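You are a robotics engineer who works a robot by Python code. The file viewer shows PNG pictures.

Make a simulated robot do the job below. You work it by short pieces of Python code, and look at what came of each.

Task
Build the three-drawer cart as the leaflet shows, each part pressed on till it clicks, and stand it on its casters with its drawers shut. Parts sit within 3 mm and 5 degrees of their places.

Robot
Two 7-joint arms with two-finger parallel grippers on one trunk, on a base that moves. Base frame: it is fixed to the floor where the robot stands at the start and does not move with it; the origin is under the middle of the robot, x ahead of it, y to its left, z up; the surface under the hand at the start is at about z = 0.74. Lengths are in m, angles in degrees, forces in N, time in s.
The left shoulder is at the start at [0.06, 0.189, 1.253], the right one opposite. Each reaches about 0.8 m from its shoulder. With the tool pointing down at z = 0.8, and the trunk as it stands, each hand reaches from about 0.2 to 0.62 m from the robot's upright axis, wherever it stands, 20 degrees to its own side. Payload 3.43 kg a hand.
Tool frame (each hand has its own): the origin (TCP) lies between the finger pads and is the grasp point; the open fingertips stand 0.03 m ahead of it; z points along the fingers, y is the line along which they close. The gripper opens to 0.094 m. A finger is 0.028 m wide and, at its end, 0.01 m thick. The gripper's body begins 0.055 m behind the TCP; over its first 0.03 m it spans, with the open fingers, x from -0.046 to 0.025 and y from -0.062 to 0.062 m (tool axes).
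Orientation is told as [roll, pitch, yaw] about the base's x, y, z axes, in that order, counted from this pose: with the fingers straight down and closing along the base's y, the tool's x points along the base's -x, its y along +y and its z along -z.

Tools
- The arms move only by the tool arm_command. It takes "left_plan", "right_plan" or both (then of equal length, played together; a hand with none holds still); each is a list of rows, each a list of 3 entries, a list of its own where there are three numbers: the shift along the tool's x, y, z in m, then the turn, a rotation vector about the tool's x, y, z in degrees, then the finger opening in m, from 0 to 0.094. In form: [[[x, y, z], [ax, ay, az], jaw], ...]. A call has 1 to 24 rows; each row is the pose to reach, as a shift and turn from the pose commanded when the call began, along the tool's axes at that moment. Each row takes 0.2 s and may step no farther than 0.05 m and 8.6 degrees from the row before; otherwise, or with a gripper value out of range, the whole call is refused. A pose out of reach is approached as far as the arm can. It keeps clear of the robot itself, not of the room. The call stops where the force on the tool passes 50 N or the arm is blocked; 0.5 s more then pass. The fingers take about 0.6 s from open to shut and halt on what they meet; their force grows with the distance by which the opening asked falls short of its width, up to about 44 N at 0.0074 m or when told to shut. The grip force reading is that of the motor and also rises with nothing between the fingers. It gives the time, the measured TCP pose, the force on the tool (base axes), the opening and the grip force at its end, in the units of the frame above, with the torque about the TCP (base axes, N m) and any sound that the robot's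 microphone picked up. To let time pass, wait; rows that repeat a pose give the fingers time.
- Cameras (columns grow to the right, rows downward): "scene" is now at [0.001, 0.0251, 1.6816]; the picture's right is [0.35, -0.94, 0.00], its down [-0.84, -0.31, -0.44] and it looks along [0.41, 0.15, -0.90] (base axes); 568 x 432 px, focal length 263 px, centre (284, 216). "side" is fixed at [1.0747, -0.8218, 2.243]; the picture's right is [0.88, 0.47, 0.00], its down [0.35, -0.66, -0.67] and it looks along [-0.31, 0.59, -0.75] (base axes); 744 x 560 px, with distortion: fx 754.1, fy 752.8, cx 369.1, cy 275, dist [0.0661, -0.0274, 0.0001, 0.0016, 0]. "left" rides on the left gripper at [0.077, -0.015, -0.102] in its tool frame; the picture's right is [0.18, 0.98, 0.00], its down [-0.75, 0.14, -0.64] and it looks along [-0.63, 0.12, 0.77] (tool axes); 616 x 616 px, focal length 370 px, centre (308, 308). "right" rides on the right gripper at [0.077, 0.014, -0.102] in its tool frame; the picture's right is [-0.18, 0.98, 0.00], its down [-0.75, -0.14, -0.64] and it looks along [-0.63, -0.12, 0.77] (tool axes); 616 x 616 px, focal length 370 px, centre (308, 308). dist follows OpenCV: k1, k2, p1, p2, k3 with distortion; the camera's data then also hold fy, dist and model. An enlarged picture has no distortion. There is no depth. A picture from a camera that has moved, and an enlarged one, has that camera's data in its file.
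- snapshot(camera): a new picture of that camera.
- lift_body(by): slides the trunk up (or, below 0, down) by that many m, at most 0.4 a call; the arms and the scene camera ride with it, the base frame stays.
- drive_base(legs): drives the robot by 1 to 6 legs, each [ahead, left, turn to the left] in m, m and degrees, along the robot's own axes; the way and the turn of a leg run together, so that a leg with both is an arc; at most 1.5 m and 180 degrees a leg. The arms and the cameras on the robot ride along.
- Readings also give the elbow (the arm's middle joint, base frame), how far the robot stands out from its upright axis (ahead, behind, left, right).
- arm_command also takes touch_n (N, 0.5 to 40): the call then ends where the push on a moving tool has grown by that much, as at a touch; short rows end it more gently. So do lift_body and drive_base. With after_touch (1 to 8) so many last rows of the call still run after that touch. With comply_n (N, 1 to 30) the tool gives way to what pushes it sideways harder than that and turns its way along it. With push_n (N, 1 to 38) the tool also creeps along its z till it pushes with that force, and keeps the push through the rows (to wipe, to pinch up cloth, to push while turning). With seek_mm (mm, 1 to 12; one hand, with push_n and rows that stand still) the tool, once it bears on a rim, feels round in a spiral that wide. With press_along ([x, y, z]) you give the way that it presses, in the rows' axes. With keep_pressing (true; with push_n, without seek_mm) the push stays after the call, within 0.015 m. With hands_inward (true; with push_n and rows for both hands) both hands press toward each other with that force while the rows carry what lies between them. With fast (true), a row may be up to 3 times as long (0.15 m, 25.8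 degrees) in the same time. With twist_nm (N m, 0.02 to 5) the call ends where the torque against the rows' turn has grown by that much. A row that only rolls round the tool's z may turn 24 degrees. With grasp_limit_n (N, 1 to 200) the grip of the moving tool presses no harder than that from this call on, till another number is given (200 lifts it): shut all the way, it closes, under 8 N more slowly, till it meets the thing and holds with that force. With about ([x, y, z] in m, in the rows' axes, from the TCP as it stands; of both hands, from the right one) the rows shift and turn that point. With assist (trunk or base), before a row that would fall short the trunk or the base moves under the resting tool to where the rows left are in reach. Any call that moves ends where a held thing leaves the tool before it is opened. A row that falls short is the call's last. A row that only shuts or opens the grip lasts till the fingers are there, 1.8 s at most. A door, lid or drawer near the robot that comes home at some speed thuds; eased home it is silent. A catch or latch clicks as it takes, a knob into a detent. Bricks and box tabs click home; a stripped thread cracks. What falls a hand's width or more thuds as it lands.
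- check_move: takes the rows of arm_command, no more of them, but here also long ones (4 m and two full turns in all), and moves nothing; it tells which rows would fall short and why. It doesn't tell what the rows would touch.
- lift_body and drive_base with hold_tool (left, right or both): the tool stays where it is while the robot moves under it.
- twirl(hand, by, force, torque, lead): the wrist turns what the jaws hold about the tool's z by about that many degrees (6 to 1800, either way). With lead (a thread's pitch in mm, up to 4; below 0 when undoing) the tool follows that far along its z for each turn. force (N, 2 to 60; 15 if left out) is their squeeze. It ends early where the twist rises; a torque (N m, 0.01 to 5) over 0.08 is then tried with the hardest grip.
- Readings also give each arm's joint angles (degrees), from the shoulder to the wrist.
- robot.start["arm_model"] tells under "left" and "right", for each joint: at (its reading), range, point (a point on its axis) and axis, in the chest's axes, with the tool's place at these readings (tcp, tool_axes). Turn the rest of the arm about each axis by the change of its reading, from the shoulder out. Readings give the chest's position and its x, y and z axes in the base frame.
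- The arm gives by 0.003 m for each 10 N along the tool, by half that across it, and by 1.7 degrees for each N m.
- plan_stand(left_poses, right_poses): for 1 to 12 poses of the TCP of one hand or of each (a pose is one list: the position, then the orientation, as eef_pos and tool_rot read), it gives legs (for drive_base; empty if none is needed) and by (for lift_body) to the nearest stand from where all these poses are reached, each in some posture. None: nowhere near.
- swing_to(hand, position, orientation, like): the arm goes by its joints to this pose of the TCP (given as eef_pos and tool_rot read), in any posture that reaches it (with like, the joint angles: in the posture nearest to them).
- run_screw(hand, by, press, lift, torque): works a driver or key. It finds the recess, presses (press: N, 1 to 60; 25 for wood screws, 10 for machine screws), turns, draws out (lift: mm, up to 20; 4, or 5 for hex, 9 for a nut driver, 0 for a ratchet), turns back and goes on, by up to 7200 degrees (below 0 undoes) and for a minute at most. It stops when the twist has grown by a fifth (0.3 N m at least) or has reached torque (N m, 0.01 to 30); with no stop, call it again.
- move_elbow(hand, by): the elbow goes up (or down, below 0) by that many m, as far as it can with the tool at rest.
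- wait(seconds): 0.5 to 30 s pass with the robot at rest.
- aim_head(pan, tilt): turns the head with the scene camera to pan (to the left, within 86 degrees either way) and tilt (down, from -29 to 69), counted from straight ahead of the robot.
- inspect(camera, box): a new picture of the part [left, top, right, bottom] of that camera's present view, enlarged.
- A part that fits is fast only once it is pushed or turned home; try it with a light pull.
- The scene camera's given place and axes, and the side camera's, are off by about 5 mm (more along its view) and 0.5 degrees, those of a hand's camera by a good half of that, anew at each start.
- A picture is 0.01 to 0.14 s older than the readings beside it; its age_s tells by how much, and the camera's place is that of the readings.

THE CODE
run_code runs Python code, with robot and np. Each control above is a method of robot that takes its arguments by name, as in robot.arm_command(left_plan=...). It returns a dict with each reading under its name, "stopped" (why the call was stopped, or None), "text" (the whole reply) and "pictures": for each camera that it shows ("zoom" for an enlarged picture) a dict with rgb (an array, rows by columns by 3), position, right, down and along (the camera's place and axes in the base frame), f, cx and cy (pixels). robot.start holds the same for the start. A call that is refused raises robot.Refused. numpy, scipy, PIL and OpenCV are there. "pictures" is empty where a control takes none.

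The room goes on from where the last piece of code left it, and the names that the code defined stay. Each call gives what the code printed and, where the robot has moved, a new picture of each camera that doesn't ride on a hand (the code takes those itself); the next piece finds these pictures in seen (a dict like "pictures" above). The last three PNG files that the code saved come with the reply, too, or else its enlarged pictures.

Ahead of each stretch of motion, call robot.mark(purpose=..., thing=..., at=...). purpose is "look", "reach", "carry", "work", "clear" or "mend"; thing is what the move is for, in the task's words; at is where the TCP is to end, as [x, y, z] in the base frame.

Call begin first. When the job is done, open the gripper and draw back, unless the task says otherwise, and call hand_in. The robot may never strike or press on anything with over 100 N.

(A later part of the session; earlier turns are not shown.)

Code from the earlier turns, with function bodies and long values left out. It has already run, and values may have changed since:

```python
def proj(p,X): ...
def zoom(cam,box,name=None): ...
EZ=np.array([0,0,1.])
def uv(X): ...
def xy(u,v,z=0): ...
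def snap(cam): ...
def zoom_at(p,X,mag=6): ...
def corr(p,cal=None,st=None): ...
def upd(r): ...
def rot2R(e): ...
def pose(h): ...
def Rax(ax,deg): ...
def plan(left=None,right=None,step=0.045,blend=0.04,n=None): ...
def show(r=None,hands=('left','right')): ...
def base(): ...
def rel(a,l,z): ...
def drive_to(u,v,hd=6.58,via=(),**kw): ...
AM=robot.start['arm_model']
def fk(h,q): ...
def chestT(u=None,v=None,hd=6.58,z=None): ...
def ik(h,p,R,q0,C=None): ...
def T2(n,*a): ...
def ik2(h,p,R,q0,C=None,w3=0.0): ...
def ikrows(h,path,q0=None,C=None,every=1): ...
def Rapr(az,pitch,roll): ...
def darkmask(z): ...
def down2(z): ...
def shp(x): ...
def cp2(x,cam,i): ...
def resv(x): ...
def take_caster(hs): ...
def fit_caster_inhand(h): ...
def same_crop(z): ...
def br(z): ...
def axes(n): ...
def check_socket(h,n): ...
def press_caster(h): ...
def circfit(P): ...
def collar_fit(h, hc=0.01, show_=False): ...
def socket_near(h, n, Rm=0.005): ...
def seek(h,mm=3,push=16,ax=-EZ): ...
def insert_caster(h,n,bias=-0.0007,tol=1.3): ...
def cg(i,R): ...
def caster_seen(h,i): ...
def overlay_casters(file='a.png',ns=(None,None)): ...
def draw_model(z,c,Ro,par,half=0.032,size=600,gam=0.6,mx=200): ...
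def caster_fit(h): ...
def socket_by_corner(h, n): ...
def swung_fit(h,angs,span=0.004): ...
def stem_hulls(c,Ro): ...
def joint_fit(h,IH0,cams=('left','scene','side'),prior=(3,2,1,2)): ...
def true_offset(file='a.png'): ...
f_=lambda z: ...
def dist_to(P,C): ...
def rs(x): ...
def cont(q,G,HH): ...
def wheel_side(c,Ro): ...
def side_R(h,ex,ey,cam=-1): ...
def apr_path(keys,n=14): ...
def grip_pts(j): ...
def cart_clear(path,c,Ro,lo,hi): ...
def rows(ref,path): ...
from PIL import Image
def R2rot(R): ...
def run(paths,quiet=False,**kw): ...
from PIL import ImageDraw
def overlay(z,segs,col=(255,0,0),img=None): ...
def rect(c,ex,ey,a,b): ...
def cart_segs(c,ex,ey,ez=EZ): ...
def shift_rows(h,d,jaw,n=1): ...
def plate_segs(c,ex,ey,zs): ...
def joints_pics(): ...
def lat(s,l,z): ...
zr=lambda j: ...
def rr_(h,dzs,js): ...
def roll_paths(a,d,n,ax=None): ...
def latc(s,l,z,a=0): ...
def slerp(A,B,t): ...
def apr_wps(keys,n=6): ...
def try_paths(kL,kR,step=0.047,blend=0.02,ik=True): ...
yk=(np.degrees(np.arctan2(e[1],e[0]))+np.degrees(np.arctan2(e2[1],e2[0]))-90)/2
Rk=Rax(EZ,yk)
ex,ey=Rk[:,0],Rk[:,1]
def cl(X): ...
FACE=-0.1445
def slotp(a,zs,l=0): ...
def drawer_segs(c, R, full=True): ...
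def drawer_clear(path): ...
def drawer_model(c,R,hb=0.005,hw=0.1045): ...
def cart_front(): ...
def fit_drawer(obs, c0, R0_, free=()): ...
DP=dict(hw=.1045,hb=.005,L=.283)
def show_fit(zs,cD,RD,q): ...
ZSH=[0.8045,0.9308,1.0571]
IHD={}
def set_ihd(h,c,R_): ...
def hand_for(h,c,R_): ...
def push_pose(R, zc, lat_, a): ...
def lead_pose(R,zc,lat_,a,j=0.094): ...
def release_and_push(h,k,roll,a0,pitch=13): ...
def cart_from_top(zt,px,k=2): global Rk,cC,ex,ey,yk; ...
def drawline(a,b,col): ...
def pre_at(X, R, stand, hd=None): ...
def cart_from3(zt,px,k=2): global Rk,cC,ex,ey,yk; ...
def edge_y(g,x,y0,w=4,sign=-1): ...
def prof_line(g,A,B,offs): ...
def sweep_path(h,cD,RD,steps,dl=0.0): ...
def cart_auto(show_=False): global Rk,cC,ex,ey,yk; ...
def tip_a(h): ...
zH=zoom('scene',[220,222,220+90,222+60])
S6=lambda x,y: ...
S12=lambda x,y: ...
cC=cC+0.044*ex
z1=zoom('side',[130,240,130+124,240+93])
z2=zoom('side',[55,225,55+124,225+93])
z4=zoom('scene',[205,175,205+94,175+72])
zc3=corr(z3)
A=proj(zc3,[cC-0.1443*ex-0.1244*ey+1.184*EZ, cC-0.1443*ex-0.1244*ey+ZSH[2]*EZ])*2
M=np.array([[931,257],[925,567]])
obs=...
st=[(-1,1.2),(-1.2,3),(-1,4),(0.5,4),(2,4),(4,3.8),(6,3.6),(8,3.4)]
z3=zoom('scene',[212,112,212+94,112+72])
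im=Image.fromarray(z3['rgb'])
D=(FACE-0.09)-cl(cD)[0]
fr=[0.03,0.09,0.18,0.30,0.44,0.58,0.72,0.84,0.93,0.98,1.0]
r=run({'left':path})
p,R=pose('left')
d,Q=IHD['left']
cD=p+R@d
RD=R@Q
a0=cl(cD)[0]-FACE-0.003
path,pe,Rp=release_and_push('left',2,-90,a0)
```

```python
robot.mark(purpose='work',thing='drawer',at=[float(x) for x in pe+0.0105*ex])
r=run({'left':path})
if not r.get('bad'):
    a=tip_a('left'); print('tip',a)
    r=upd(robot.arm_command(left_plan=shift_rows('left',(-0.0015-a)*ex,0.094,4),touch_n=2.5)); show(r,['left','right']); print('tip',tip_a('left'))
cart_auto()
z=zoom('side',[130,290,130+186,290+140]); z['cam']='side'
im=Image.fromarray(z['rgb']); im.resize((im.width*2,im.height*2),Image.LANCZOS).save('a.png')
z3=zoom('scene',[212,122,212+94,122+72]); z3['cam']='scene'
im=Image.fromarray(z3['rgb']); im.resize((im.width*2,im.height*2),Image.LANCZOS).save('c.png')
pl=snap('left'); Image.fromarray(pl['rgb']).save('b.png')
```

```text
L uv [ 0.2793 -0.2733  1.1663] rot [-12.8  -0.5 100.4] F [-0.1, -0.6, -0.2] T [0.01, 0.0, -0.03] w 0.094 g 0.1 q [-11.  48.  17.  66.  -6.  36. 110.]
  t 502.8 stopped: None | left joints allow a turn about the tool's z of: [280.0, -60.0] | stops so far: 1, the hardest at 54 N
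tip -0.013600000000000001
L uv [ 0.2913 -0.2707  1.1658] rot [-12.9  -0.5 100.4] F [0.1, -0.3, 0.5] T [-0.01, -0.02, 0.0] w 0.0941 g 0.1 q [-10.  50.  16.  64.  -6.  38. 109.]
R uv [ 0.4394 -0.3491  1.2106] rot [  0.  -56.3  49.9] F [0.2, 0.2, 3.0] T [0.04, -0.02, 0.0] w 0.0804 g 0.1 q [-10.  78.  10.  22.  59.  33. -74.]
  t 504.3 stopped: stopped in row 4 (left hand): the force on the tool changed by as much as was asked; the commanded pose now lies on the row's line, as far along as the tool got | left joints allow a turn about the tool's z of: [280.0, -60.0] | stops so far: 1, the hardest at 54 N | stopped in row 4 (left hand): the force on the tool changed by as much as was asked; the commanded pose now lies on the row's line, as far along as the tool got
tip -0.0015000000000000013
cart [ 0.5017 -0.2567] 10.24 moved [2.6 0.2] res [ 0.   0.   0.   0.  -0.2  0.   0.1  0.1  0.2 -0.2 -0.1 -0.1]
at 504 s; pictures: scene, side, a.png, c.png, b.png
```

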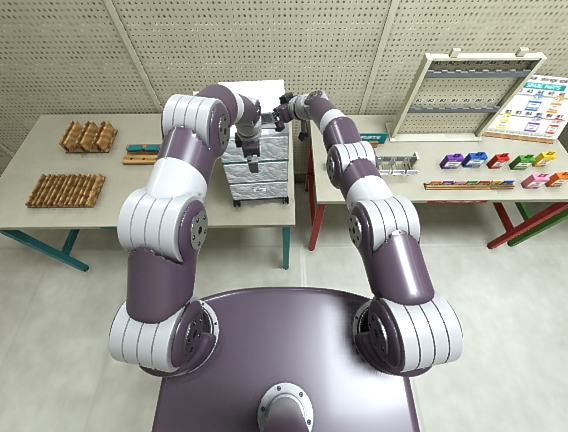

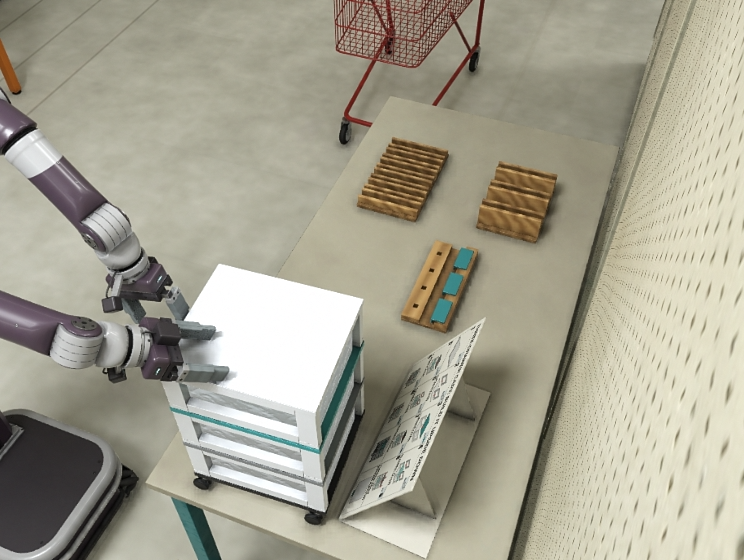

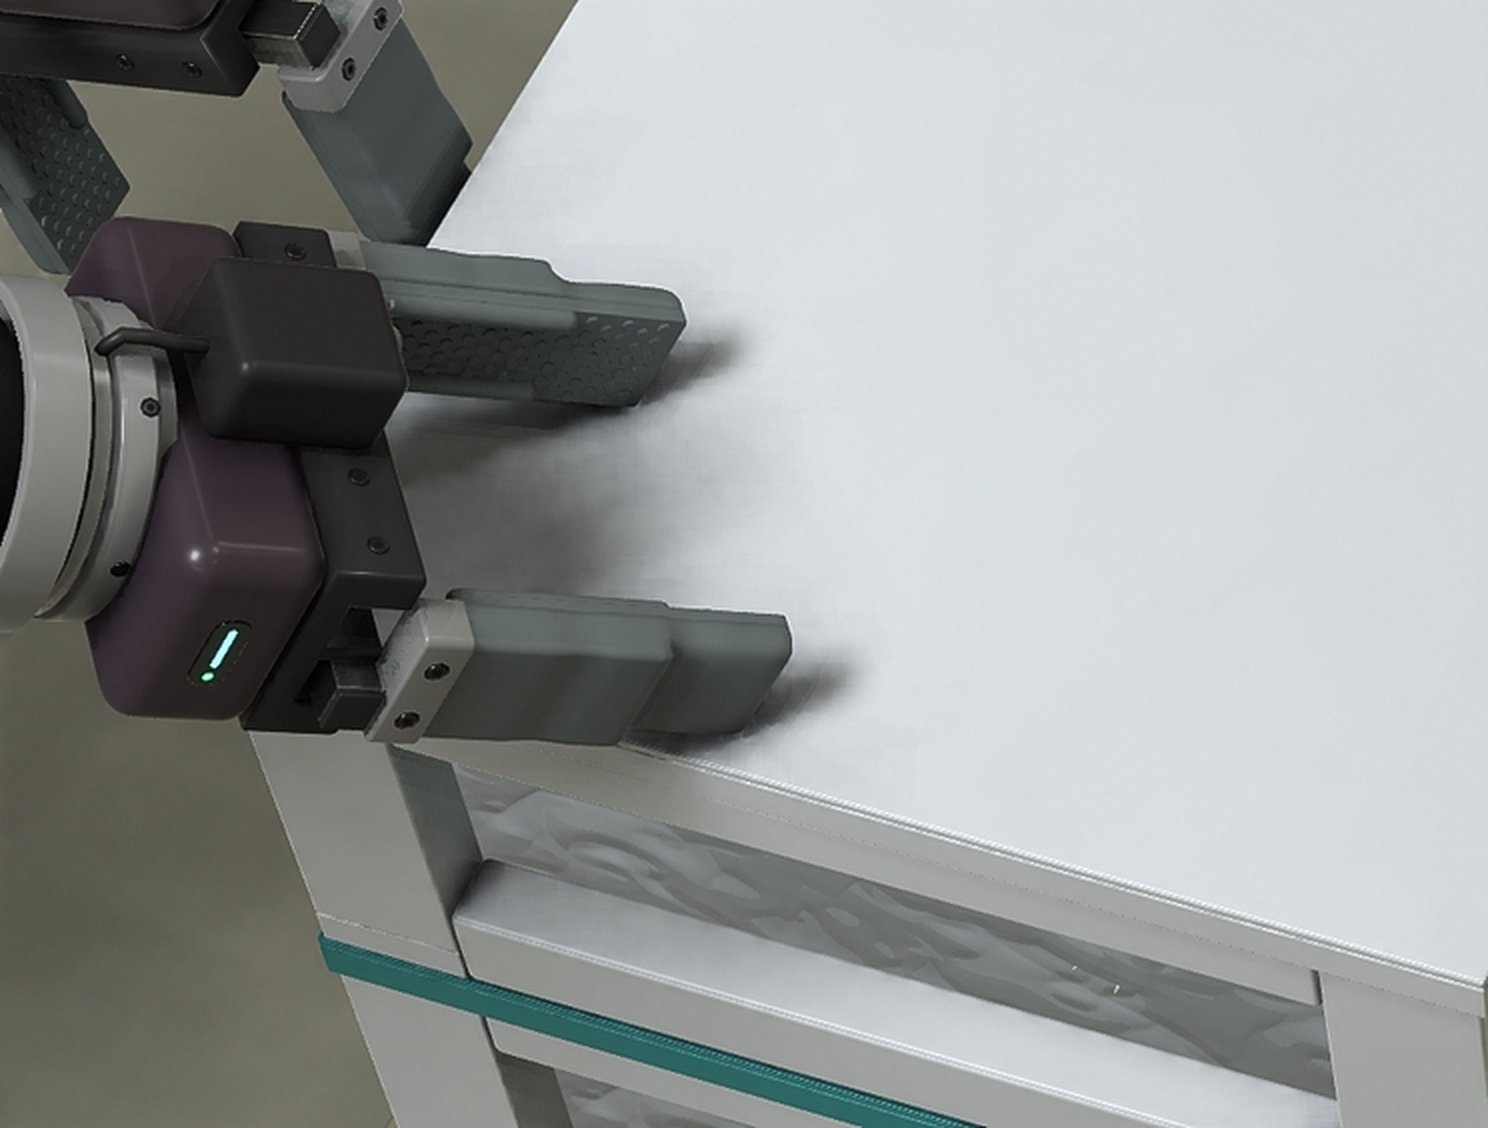

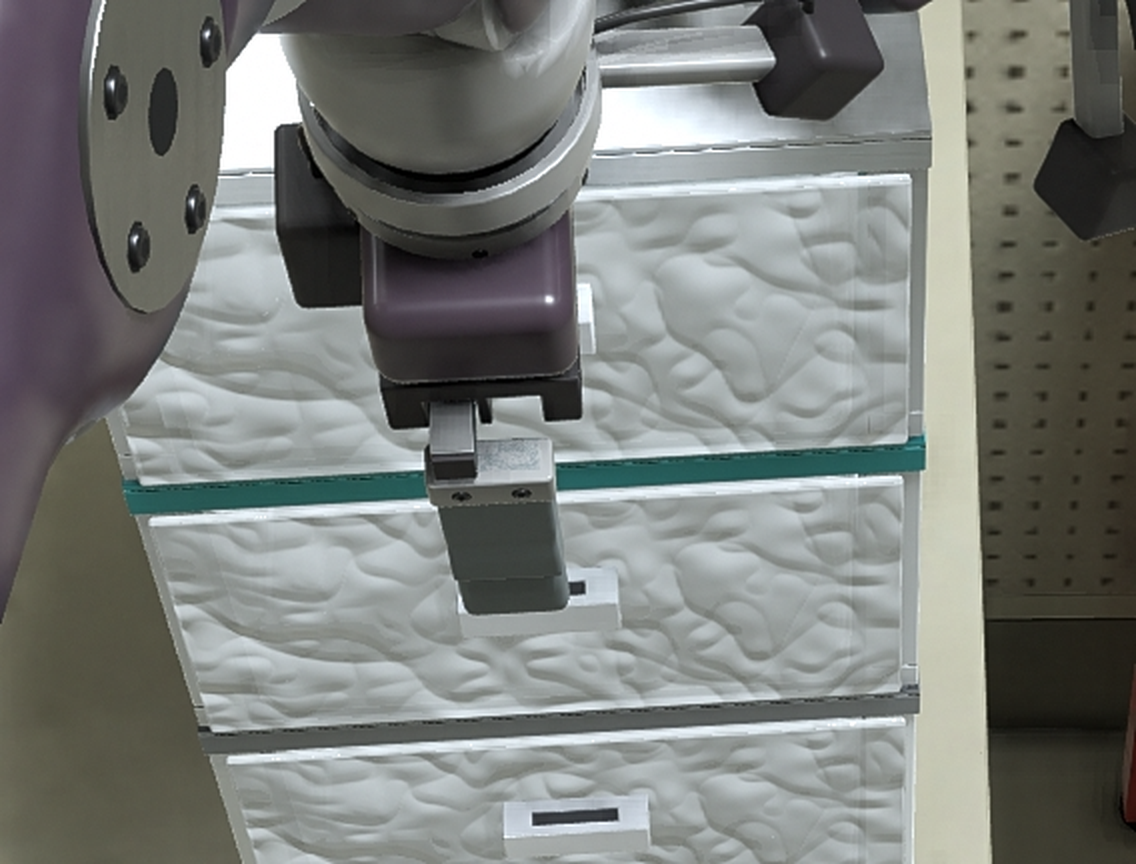

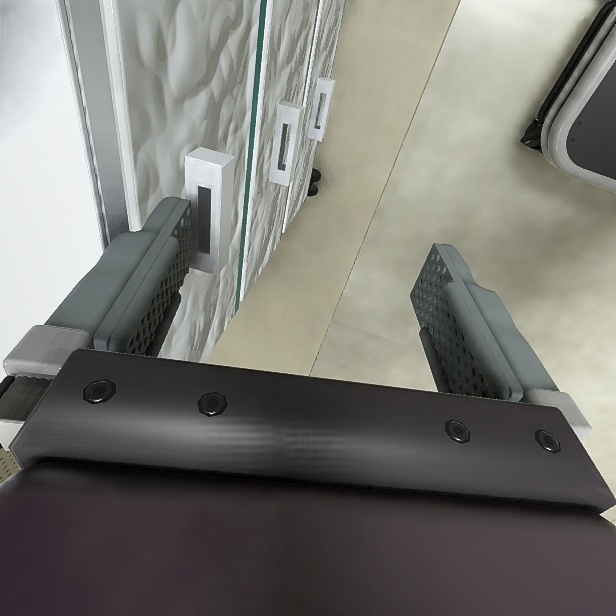

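```python
zA=zoom('side',[390,236,390+124,236+93]); zA['cam']='side'
im=Image.fromarray(zA['rgb']); im.resize((im.width*2,im.height*2),Image.LANCZOS).save('a.png')
im=Image.fromarray(zH['rgb']); im.resize((im.width*2,im.height*2),Image.LANCZOS).save('b.png')
import glob,os
print(sorted(glob.glob('*.png'),key=os.path.getmtime)[:200])
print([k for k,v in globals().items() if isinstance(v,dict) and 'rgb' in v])
```

```text
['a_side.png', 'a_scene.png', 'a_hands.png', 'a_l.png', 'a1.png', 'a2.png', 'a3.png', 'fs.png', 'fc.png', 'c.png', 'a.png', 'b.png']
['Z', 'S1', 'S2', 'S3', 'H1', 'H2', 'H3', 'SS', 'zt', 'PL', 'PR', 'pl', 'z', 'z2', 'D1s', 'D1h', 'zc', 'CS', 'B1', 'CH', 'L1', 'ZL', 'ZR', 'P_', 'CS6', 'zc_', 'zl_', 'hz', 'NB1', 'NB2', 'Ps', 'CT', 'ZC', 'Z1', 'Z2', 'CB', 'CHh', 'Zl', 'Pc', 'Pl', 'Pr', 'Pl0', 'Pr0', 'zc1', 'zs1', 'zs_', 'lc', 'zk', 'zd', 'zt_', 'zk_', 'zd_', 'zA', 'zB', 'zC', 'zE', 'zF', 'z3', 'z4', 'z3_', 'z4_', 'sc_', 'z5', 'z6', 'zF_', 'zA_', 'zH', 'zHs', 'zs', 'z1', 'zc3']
at 504 s; pictures: a.png, b.png
```

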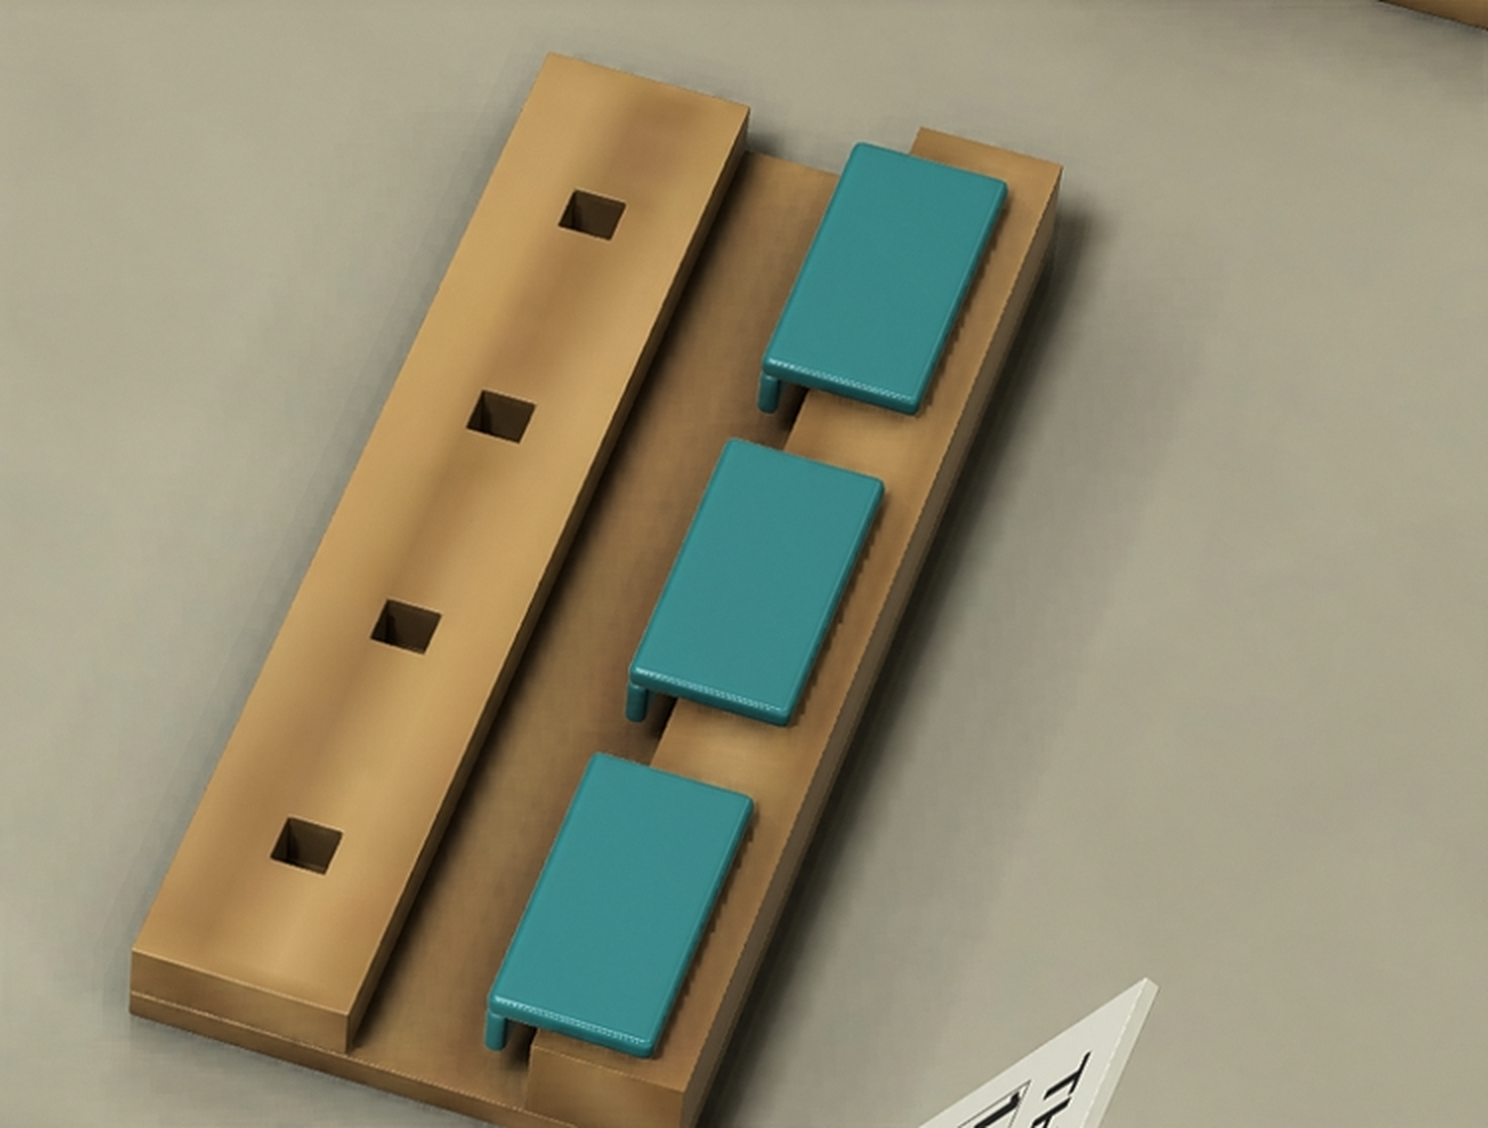

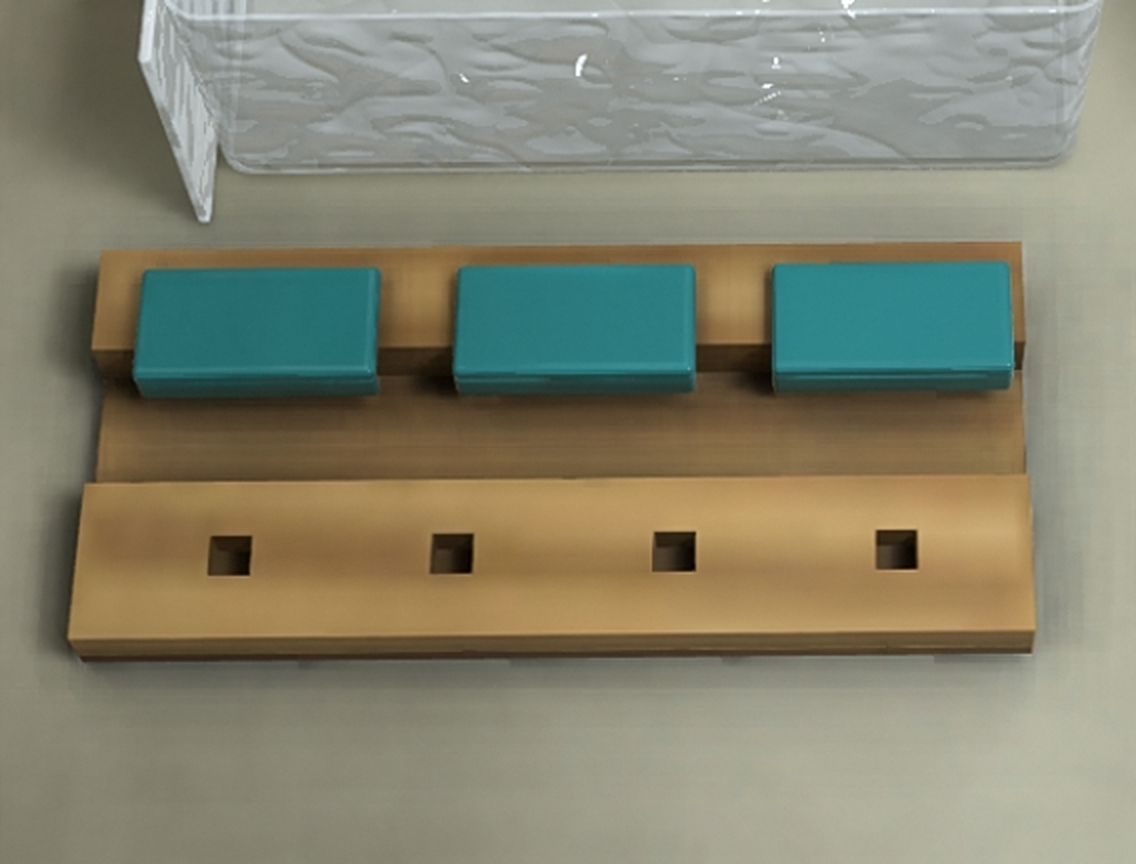

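```python
zH['cam']='scene'
SP={1:[(490,997),(655,1043),(755,797),(596,752)],2:[(632,668),(792,712),(886,480),(730,437)],3:[(764,359),(919,400),(1008,182),(856,142)]}
CP={1:[(1014,368),(1009,262),(774,263),(772,371)],2:[(696,372),(694,265),(458,266),(454,373)],3:[(379,374),(379,268),(143,269),(135,376)]}
HC={}
for k in SP:
    HC[k]=np.array([T2(f'H{k}',zA,np.array(a)/2,zH,np.array(b)/2) for a,b in zip(SP[k],CP[k])])
    print(k,uv(HC[k].mean(0)))
T2('blk',zA,np.array((684,1090))/2,zH,np.array((1021,241))/2)
T2('blk',zA,np.array((535,1042))/2,zH,np.array((1025,341))/2)
T2('blk',zA,np.array((1061,167))/2,zH,np.array((102,250))/2)
T2('lip',zA,np.array((487,1049))/2,zH,np.array((1011,389))/2)
```

```text
H1 [0.687  0.1928 0.7761] [0.1 0.1]
H1 [0.7219 0.1933 0.7762] [0.6 0.6]
H1 [0.7219 0.2638 0.7758] [0. 0.]
H1 [0.6871 0.2645 0.7747] [0.2 0.2]
1 [0.7045 0.2286 0.7757]
H2 [0.6869 0.2874 0.7763] [0.5 0.5]
H2 [0.7219 0.2883 0.7759] [0.6 0.6]
H2 [0.7219 0.3592 0.7755] [0.1 0.1]
H2 [0.687  0.3588 0.7756] [0.2 0.2]
2 [0.7044 0.3234 0.7758]
H3 [0.6869 0.3813 0.7772] [0.6 0.6]
H3 [0.7217 0.3833 0.7759] [0.4 0.4]
H3 [0.7217 0.4542 0.7754] [0.2 0.2]
H3 [0.6868 0.4533 0.7758] [0.2 0.2]
3 [0.7043 0.418  0.7761]
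blk [0.7307 0.1886 0.7708] [0.1 0.1]
blk [0.6982 0.1889 0.7708] [0.4 0.4]
blk [0.7306 0.4683 0.7698] [0.4 0.4]
lip [0.6874 0.1928 0.759 ] [0.1 0.1]
at 504 s; pictures: none, as the robot has not moved
```

```python
PH=32.
HV=[0.2286,0.3234,0.418]
RH=Rapr(6.58,PH,0)
s_,c_=np.sin(np.radians(PH)),np.cos(np.radians(PH))
lowc=np.array([0.685,0.772-0.013*s_/c_]); tipc=lowc+0.014*np.array([c_,s_]); tcp_=tipc+0.03*np.array([-s_,c_]); print(tipc,tcp_)
pick=lambda k:xy(tcp_[0],HV[k],tcp_[1])
def ins(k): return slotp(-(0.722-tcp_[0])-0.001,ZSH[k]+0.076+(tcp_[1]-0.7705),0)
RIn=Rapr(yk,PH,0)
def marg(q,h='left'):
    lim=np.array(AM[h]['range']); return np.minimum(q-lim[:,0],lim[:,1]-q)
def test(u,v,hd,z,verbose=False):
    C=chestT(u,v,hd,z); out=[]; worst=1e9
    for nm,P,R_,q0 in [('h%d'%k,pick(k),RH,[40,60,20,50,0,10,-40]) for k in(0,2)]+[('i%d'%k,ins(k)+dz*EZ,RIn,[-40,40,20,70,50,20,0]) for k,dz in((0,0),(2,.045))]:
        q,e=ik2('left',P,R_,q0,C); out.append((nm,np.round(q),round(e,1)))
    return out
for st in [(-0.03,0.03,-28,1.25),(0.0,0.03,-28,1.2),(0.0,0.0,-35,1.2),(0.02,0.0,-20,1.2)]:
    print(st); 
    for o in test(*st): print('  ',o)
ps=[list(map(float,P))+[0,-PH,a] for P,a in [(pick(0),6.58),(pick(2),6.58),(ins(0),yk),(ins(2)+.045*EZ,yk)]]
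print(np.allclose(rot2R(ps[0][3:]),RH,atol=1e-3))
r_=robot.plan_stand(left_poses=ps); print(r_['text'])
```

```text
[0.6969 0.7713] [0.681  0.7967]
(-0.03, 0.03, -28, 1.25)
   ('h0', array([ 44.,  78.,  51.,  12.,  35.,   9., -44.]), 0.0)
   ('h2', array([ 65., 111.,  -2.,  19.,  35.,  28., -59.]), 0.0)
   ('i0', array([-44.,  63.,  15.,  81., 115., -35., -38.]), 0.0)
   ('i2', array([-44.,  36., -12., 102., -39.,  55., 106.]), 5.5)
(0.0, 0.03, -28, 1.2)
   ('h0', array([ 45.,  70.,  21.,  70., -23., -14.,  14.]), 0.0)
   ('h2', array([ 67.,  76.,  39.,  22.,  47.,  23., -73.]), 0.0)
   ('i0', array([-48.,  55.,  15.,  87., 120., -38., -40.]), 0.0)
   ('i2', array([-47.,  29., -12., 106., -38.,  55., 105.]), 32.7)
(0.0, 0.0, -35, 1.2)
   ('h0', array([ 59.,  72.,  16.,  74., -35., -16.,  19.]), 0.0)
   ('h2', array([ 80.,  83.,  29.,  21.,  44.,  28., -74.]), 0.0)
   ('i0', array([-43.,  48.,  19.,  98., 109., -34., -26.]), 0.0)
   ('i2', array([-41.,  22., -12., 116., -39.,  55., 108.]), 22.4)
(0.02, 0.0, -20, 1.2)
   ('h0', array([ 39.,  71.,  20.,  71., -26., -15.,  15.]), 0.0)
   ('h2', array([ 60.,  77.,  38.,  20.,  45.,  24., -72.]), 0.0)
   ('i0', array([-56.,  53.,  16.,  89., 118., -37., -38.]), 0.0)
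   ('i2', array([-55.,  28., -12., 108., -38.,  55., 106.]), 30.3)
True
legs: [[0.375, 0.45, 0.0], [0.0, 0.0, -60.0]]
by: -0.2
at 504 s; pictures: scene, side
```

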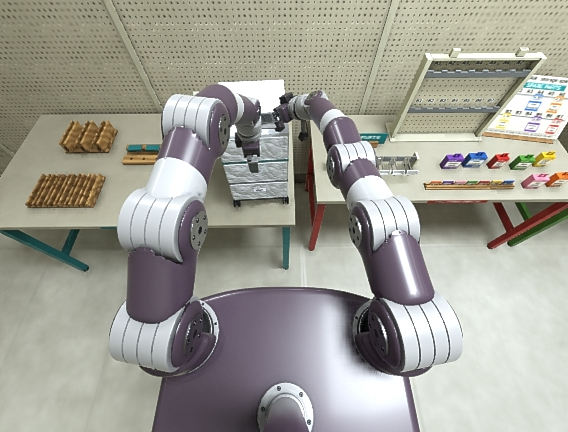

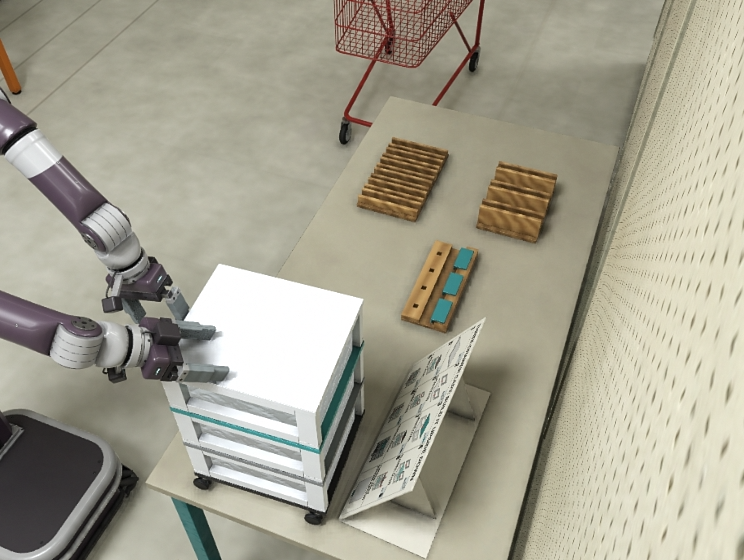

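```python
def qs(h,P,R_,C):
    s=1 if h=='left' else -1
    q,e=ik(h,P,R_,[-15*s,40,27,100,20*s,-30,0],C); return np.round(q),round(e,1)
bi=uv(slotp(-0.54,0))
print('insert stand',bi)
for z in (1.38,1.33,1.28):
    print('chest',z)
    for ub in (0.18,0.21):
        C=chestT(ub,HV[1],6.58,z); print('  pick',ub,qs('left',pick(2),RH,C),qs('right',pick(0),RH,C))
    C=chestT(bi[0],bi[1],yk,z)
    print('  i0 R',qs('right',ins(0),RIn,C)); print('  i1 L',qs('left',ins(1),RIn,C),qs('left',ins(1)+.045*EZ,RIn,C)); print('  i2 L',qs('left',ins(2),RIn,C),qs('left',ins(2)+.045*EZ,RIn,C))
    b=xy(bi[0],bi[1],0); print('  carry',qs('left',b+Rk@np.array([.39,.11,.95]),RIn,C))
show(None)
```

```text
insert stand [-0.1814 -0.3004  0.    ]
chest 1.38
  pick 0.18 (array([-16., 102.,  21.,  48.,  21., -23.,  -6.]), 0.0) (array([-16., 102.,  20.,  49.,  22., -24.,  -6.]), 0.0)
  pick 0.21 (array([-17.,  99.,  24.,  54.,  18., -30.,  -1.]), 0.0) (array([-17., 100.,  23.,  55.,  19., -30.,  -2.]), 0.0)
  i0 R (array([-30.,  80.,  22.,  69.,  40., -25., -11.]), 0.0)
  i1 L (array([-30.,  55.,  25.,  89.,  42., -23., -14.]), 0.0) (array([-30.,  48.,  23.,  94.,  47., -21., -20.]), 0.0)
  i2 L (array([-29.,  37.,  18., 103.,  68., -16., -41.]), 0.0) (array([-29.,  32.,  14., 106.,  87., -15., -62.]), 0.0)
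  carry (array([-19.,  66.,  31., 103.,  13., -52.,   9.]), 0.0)
chest 1.33
  pick 0.18 (array([-16.,  89.,  25.,  62.,  18., -28.,  -2.]), 0.0) (array([-16.,  89.,  24.,  62.,  18., -28.,  -3.]), 0.0)
  pick 0.21 (array([-17.,  88.,  26.,  68.,  16., -34.,   1.]), 0.0) (array([-17.,  88.,  26.,  68.,  17., -33.,   1.]), 0.0)
  i0 R (array([-30.,  70.,  23.,  78.,  39., -25., -11.]), 0.0)
  i1 L (array([-30.,  47.,  23.,  95.,  48., -20., -21.]), 0.0) (array([-29.,  41.,  21., 100.,  58., -18., -31.]), 0.0)
  i2 L (array([-29.,  32.,  13., 107.,  90., -15., -64.]), 0.0) (array([-29.,  26.,  12., 107., 115., -17., -90.]), 0.0)
  carry (array([-19.,  56.,  32., 112.,  13., -51.,   8.]), 0.0)
chest 1.28
  pick 0.18 (array([-16.,  78.,  26.,  73.,  16., -30.,  -1.]), 0.0) (array([-16.,  79.,  26.,  73.,  17., -30.,  -1.]), 0.0)
  pick 0.21 (array([-17.,  77.,  28.,  79.,  15., -35.,   2.]), 0.0) (array([-18.,  77.,  27.,  79.,  16., -35.,   2.]), 0.0)
  i0 R (array([-30.,  61.,  23.,  86.,  41., -24., -13.]), 0.0)
  i1 L (array([-29.,  40.,  20., 100.,  59., -18., -32.]), 0.0) (array([-29.,  35.,  16., 105.,  75., -16., -49.]), 0.0)
  i2 L (array([-29.,  25.,  12., 106., 117., -17., -93.]), 0.0) (array([ -29.,   18.,   14.,  103.,  136.,  -22., -112.]), 0.0)
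  carry (array([-19.,  46.,  31., 119.,  14., -47.,   7.]), 0.0)
L uv [ 0.2913 -0.2707  1.1658] rot [-12.9  -0.5 100.4] F [0.1, -0.3, 0.5] T [-0.01, -0.02, 0.0] w 0.0941 g 0.1 q [-10.  50.  16.  64.  -6.  38. 109.]
R uv [ 0.4394 -0.3491  1.2106] rot [  0.  -56.3  49.9] F [0.2, 0.2, 3.0] T [0.04, -0.02, 0.0] w 0.0804 g 0.1 q [-10.  78.  10.  22.  59.  33. -74.]
at 504 s; pictures: none, as the robot has not moved
```

```python
def fkw(h,q,C=None):
    c,Rc=C or chestT(); a,B,pts=fk(h,q); return c+Rc@a,Rc@B
hd=base()[1]
Rc_=Rapr(hd,PH,0)
hovL,hovR=rel(0.44,0.0947,0.885),rel(0.44,-0.0947,0.885)
qCL,_=ik('left',hovL,Rc_,[-19,66,31,103,13,-52,9]); qCR,_=ik('right',hovR,Rc_,[-19,66,31,103,13,-52,9]); print(qCL,qCR)
def jw(h,Q,j,n=3):
    out=[]
    for a,b in zip(Q[:-1],Q[1:]):
        for t in np.linspace(0,1,n+1)[1:]: out.append(fkw(h,np.array(a)*(1-t)+np.array(b)*t)+(j,))
    return out
pl_,Rl_=pose('left'); pr_,Rr_=pose('right')
AL=[-8,42,22,80,0,22,80]; BL=[-13,58,27,90,0,-18,35]
AR=[-10,48,18,68,8,26,-22]; BR=[-13,58,27,90,0,-18,0]
wl=[(pl_-0.035*ex,Rl_,0.094),fkw('left',AL)+(0.09,)]+jw('left',[AL,BL,qCL],0.082)[:-1]+[(hovL,Rc_,0.082)]
wr=[(pr_+0.045*EZ-0.015*ex,Rr_,0.08),fkw('right',AR)+(0.082,)]+jw('right',[AR,BR,qCR],0.082)[:-1]+[(hovR,Rc_,0.082)]
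PP=plan(left=wl,right=wr,step=0.047,blend=0.03); print(len(PP['left']))
lo,hi=[-.161,-.125,.74],[.145,.125,1.184]
for h in PP:
    print(h,cart_clear(PP[h],cC*np.array([1,1,0]),Rk,lo,hi)); print(np.round([cl(w[0]) for w in PP[h]],3)[::2].tolist()); ikrows(h,PP[h],every=2)
print('between',[round(min(np.linalg.norm((a[0]+grip_pts(a[2])@a[1].T)[:,None]-(b[0]+grip_pts(b[2])@b[1].T)[None],axis=2).min(),9),3) for a,b in zip(PP['left'],PP['right'])])
c=robot.check_move(left_plan=rows(pose('left'),PP['left'][:24]),right_plan=rows(pose('right'),PP['right'][:24])); print(c['text'][:600])
```

```text
[-18.4575  80.0498  26.0142  84.0027  14.4959 -41.7936   4.8955] [-19.775   80.0116  25.9228  83.7284  15.9393 -41.3135   4.805 ]
16
left [np.float64(0.0), np.float64(0.023), np.float64(0.029), np.float64(0.036), np.float64(0.044), np.float64(0.054), np.float64(0.064), np.float64(0.077), np.float64(0.093), np.float64(0.112), np.float64(0.132), np.float64(0.148), np.float64(0.163), np.float64(0.18), np.float64(0.186), np.float64(0.188)]
[[-0.224, -0.0, 1.166], [-0.254, 0.008, 1.153], [-0.267, 0.015, 1.128], [-0.283, 0.006, 1.079], [-0.305, -0.001, 1.035], [-0.333, -0.005, 0.996], [-0.355, -0.007, 0.936], [-0.377, 0.003, 0.891]]
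0 [-10.  47.  18.  67.  -6.  35. 109.] 0.0
2 [-10.  42.  22.  76.  -5.  27.  97.] 0.0
4 [-8. 41. 25. 79. -0. 20. 77.] 0.0
6 [-10.  45.  30.  80.  -0.   9.  64.] 0.0
8 [-11.  48.  33.  81.   1.  -2.  49.] 0.0
10 [-13.  52.  38.  82.   1. -13.  37.] 0.0
12 [-16.  62.  40.  77.   8. -26.  19.] 0.0
14 [-18.  71.  42.  73.  15. -37.   5.] 0.0
15 [-18.  72.  42.  72.  16. -38.   3.] 0.0
right [np.float64(0.011), np.float64(0.034), np.float64(0.022), np.float64(0.004), np.float64(0.002), np.float64(0.02), np.float64(0.044), np.float64(0.064), np.float64(0.082), np.float64(0.105), np.float64(0.132), np.float64(0.162), np.float64(0.177), np.float64(0.188), np.float64(0.198), np.float64(0.202)]
[[-0.072, -0.088, 1.224], [-0.112, -0.109, 1.236], [-0.162, -0.145, 1.202], [-0.212, -0.179, 1.166], [-0.253, -0.187, 1.094], [-0.307, -0.188, 1.026], [-0.359, -0.182, 0.96], [-0.389, -0.183, 0.894]]
0 [-10.  74.  13.  24.  59.  33. -75.] 0.0
2 [-10.  55.  23.  41.  54.  28. -71.] 0.0
4 [-10.  49.  22.  57.  34.  24. -50.] 0.0
6 [-10.  47.  21.  65.  11.  25. -25.] 0.0
8 [-11.  48.  27.  71.   6.  12. -15.] 0.0
10 [-12.  50.  36.  76.   1.  -4.  -5.] 0.0
12 [-15.  56.  43.  77.   5. -21.  -0.] 0.0
14 [-19.  69.  46.  69.  16. -35.   2.] 0.0
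15 [-20.  71.  46.  68.  18. -37.   3.] 0.0
between [np.float64(0.025), np.float64(0.036), np.float64(0.045), np.float64(0.055), np.float64(0.07), np.float64(0.082), np.float64(0.09), np.float64(0.085), np.float64(0.078), np.float64(0.074), np.float64(0.071), np.float64(0.066), np.float64(0.061), np.float64(0.059), np.float64(0.063), np.float64(0.065)]
every row is in reach
at 504 s; pictures: scene, side
```

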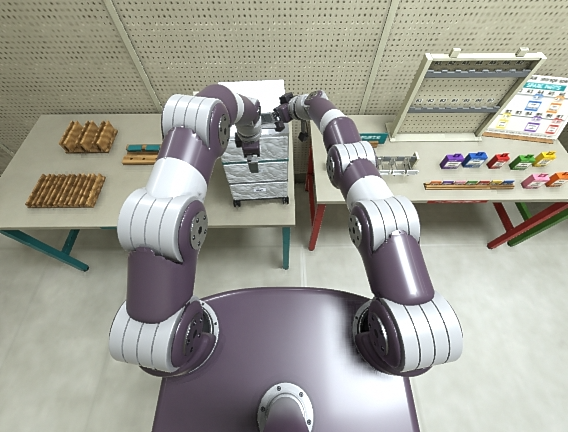

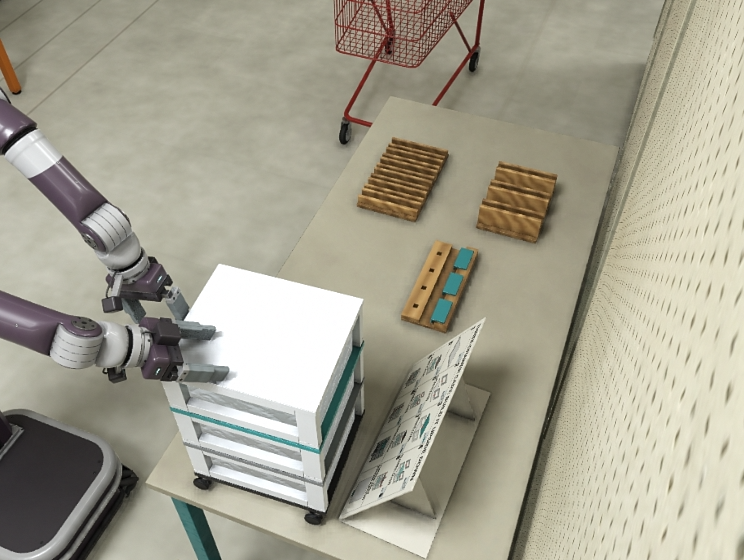

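```python
pAR,RAR=fkw('right',AR); pAL,RAL=fkw('left',AL)
wl=[(pl_-0.055*ex,Rl_,0.094),(pAL-0.025*ex,RAL,0.09)]+jw('left',[AL,BL,qCL],0.082)[2:-1]+[(hovL,Rc_,0.082)]
wr=[(pr_+0.05*EZ-0.015*ex,Rr_,0.08),(cC*np.array([1,1,0])-0.20*ex-0.165*ey+1.25*EZ,slerp(Rr_,RAR,0.55),0.08),(pAR-0.03*ex,RAR,0.082)]+jw('right',[AR,BR,qCR],0.082)[2:-1]+[(hovR,Rc_,0.082)]
PP=plan(left=wl,right=wr,step=0.047,blend=0.025); print(len(PP['left']))
ok=True
for h in PP:
    cc=cart_clear(PP[h],cC*np.array([1,1,0]),Rk,lo,hi); print(h,np.array(cc)); ikrows(h,PP[h],every=2); ok&=min(cc[1:])>0.018
bt=[round(float(np.linalg.norm((a[0]+grip_pts(a[2])@a[1].T)[:,None]-(b[0]+grip_pts(b[2])@b[1].T)[None],axis=2).min()),3) for a,b in zip(PP['left'],PP['right'])]; print(bt)
c=robot.check_move(left_plan=rows(pose('left'),PP['left'][:24]),right_plan=rows(pose('right'),PP['right'][:24])); print(c['text'][:600])
if ok and 'every row' in c['text'] and min(bt)>0.02:
    robot.mark(purpose='clear',thing='cart',at=[float(x) for x in hovL])
    r=run(PP)
    if not r.get('bad'):
        robot.mark(purpose='reach',thing='handles',at=[float(x) for x in pick(2)])
        r=drive_to(0.18,HV[1],6.58,via=[(-0.2,0.08,6.58)])
```

```text
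16
left [0.    0.036 0.049 0.057 0.066 0.075 0.085 0.095 0.107 0.12  0.133 0.147 0.162 0.179 0.186 0.188]
0 [-10.  47.  18.  68.  -6.  35. 109.] 0.0
2 [-11.  38.  24.  80.  -7.  25. 103.] 0.0
4 [-9. 37. 27. 84. -1. 18. 81.] 0.0
6 [-10.  39.  32.  85.  -8.   7.  74.] 0.0
8 [-12.  34.  56.  68. -24.   2.  77.] 0.0
10 [-13.  33.  78.  47. -33.   1.  72.] 0.0
12 [ -16.   43.   95.   19. -136.    5.  163.] 0.0
14 [ -18.   56.   94.   14. -147.   16.  165.] 0.0
15 [ -18.   58.   94.   13. -147.   18.  164.] 0.0
right [0.011 0.042 0.043 0.04  0.056 0.052 0.068 0.088 0.108 0.128 0.148 0.167 0.177 0.188 0.198 0.202]
0 [-10.  74.  12.  23.  59.  33. -75.] 0.0
2 [ -9.  49.  27.  43.  58.  28. -76.] 0.0
4 [ -8.  34.  29.  65.  44.  23. -62.] 0.0
6 [-10.  38.  25.  73.  18.  21. -33.] 0.0
8 [-11.  40.  32.  77.  15.  10. -25.] 0.0
10 [-12.  34.  63.  59.  28.   2. -32.] 0.0
12 [-15.  46.  64.  58.   8. -14.  -2.] 0.0
14 [-19.  61.  65.  51.  19. -29.  -2.] 0.0
15 [-20.  63.  65.  50.  21. -30.  -1.] 0.0
[0.026, 0.046, 0.058, 0.068, 0.075, 0.083, 0.091, 0.089, 0.079, 0.072, 0.068, 0.066, 0.061, 0.058, 0.063, 0.065]
every row is in reach
L uv [ 0.1221 -0.2763  0.8838] rot [ -0.4 -32.2   5.8] F [0.0, -0.3, 0.7] T [-0.02, -0.02, 0.01] w 0.0821 g 0.1 q [ -19.   58.   89.   19. -152.   20.  169.]
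R uv [ 0.1166 -0.4638  0.8861] rot [  0.  -31.9   6.2] F [0.0, -1.0, -0.7] T [0.0, -0.02, -0.03] w 0.0822 g 0.0 q [-20.  58.  88.  23.  30. -22. -11.]
  t 509.4 stopped: None | left joints allow a turn about the tool's z of: [350.0, -10.0] | right joints allow a turn about the tool's z of: [190.0, -170.0] | stops so far: 1, the hardest at 54 N
legs [[0.117 0.448 0.48 ]
 [0.38  0.243 0.   ]] -> base uv [0.1948 0.3225 0.    ] 5.0
L uv [0.6399 0.41   0.8837] rot [ -0.3 -32.2   5. ] F [0.5, 0.4, -0.7] T [0.02, 0.0, -0.01] w 0.0821 g 0.1 q [ -19.   58.   89.   19. -152.   20.  169.]
R uv [0.6319 0.2246 0.8853] rot [  0.  -32.    5.3] F [0.2, -0.5, -0.1] T [-0.02, -0.02, -0.02] w 0.0822 g 0.1 q [-20.  58.  88.  23.  30. -22. -11.]
  t 515.2 stopped: None | stops so far: 1, the hardest at 54 N
at 515 s; pictures: scene, side
```

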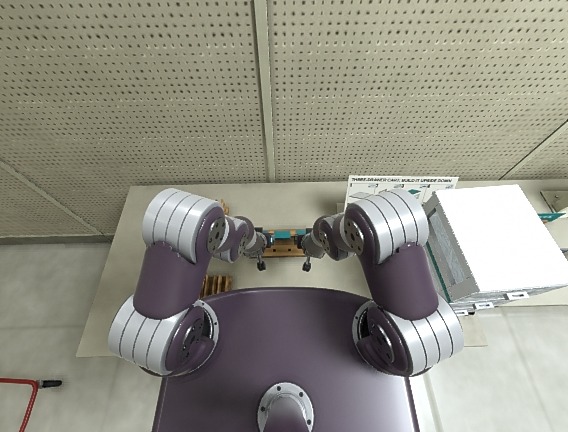

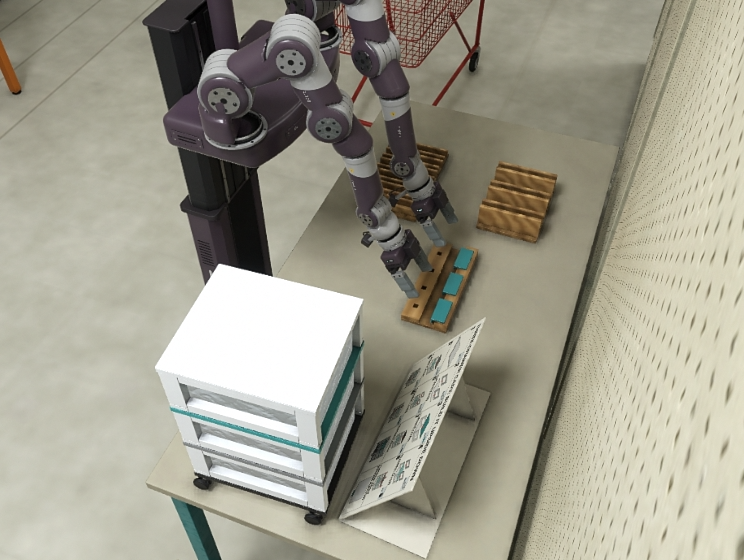

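```python
def hmodel(c,R=None):
    # c: middle of the plate's top; R: x toward the drawer
    R=Rax(EZ,6.58) if R is None else R
    P=lambda a,l,z:c+R@np.array([a,l,z]); A,L=.018,.036
    S=[(P(-A,-L,0),P(-A,L,0)),(P(A,-L,0),P(A,L,0)),(P(-A,-L,0),P(A,-L,0)),(P(-A,L,0),P(A,L,0)),(P(-A,-L,-.017),P(-A,L,-.017)),(P(-A,-L,0),P(-A,-L,-.017)),(P(-A,L,0),P(-A,L,-.017))]
    return S
def draw(z,S,name,k=2,rot=False,col=(255,0,0)):
    im=Image.fromarray(z['rgb']).resize((z['rgb'].shape[1]*k,z['rgb'].shape[0]*k),Image.LANCZOS); d=ImageDraw.Draw(im); zc=corr(z)
    for a,b in S:
        for t in np.arange(0,1,.125):
            A,B=proj(zc,[a+(b-a)*t,a+(b-a)*(t+.06)])*k; d.line([tuple(A),tuple(B)],fill=col,width=1)
    im.save(name+'.png')
HCn=[xy(0.7045,v,0.776) for v in HV]
S=sum([hmodel(c) for c in HCn],[])
Pl,Pr=snap('left'),snap('right')
ZL=zoom_at(Pl,HCn[2],2.5); ZR=zoom_at(Pr,HCn[0],2.5)
draw(ZL,S,'a'); draw(ZR,S,'b')
Image.fromarray(np.hstack([Pl['rgb'],Pr['rgb']])).save('c.png')
bi=uv(slotp(-0.54,0))
for h,k,kk in(('left',2,1),('right',0,0)):
    s=1 if h=='left' else -1
    ch=[(pick(k)+.04*EZ,RH,.082),(pick(k),RH,.082),(pick(k)+.04*EZ,RH,.082),(rel(.40,s*.2,1.0),Rapr(base()[1]-s*10,PH,0),.082),pre_at(ins(kk)+.045*EZ,RIn,bi[:2],yk)+(.082,),pre_at(ins(kk),RIn,bi[:2],yk)+(.082,)]
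    print(h,robot.check_move(**{h+'_plan':rows(pose(h),ch if h=='right' else ch[:4])})['text'][:500])
    ikrows(h,ch)
```

```text
left left hand would fall short: row 4 (row 4: joint 3, 5, 7 at its end (1 is at the shoulder); short by 0.134 m and 8.0 degrees; another posture of the arm reaches the last pose; with assist the robot looks for a place from which the rows are in reach)
0 [ -15.   80.   68.   15. -148.   16.  163.] 0.0
1 [ -15.   94.   55.   13. -147.   16.  162.] 0.0
2 [ -15.   80.   67.   16. -149.   17.  164.] 0.0
3 [  -5.   16.   95.   62. -164.   23.  161.] 53.4
4 [ -30.   34.   52.   74. -116.   17.  143.] 0.0
5 [ -30.   41.   56.   65. -121.   18.  148.] 0.0
right every row is in reach
0 [-18.  81.  63.  18.  34. -16. -18.] 0.0
1 [-18.  95.  51.  15.  36. -15. -20.] 0.0
2 [-18.  81.  63.  19.  33. -16. -18.] 0.0
3 [  7.  29.  76.  79. -15. -37.  -3.] 0.0
4 [-30.  63.  40.  64.  44. -22. -16.] 0.0
5 [-30.  74.  38.  57.  44. -22. -16.] 0.0
at 515 s; pictures: scene, side, a.png, b.png, c.png
```

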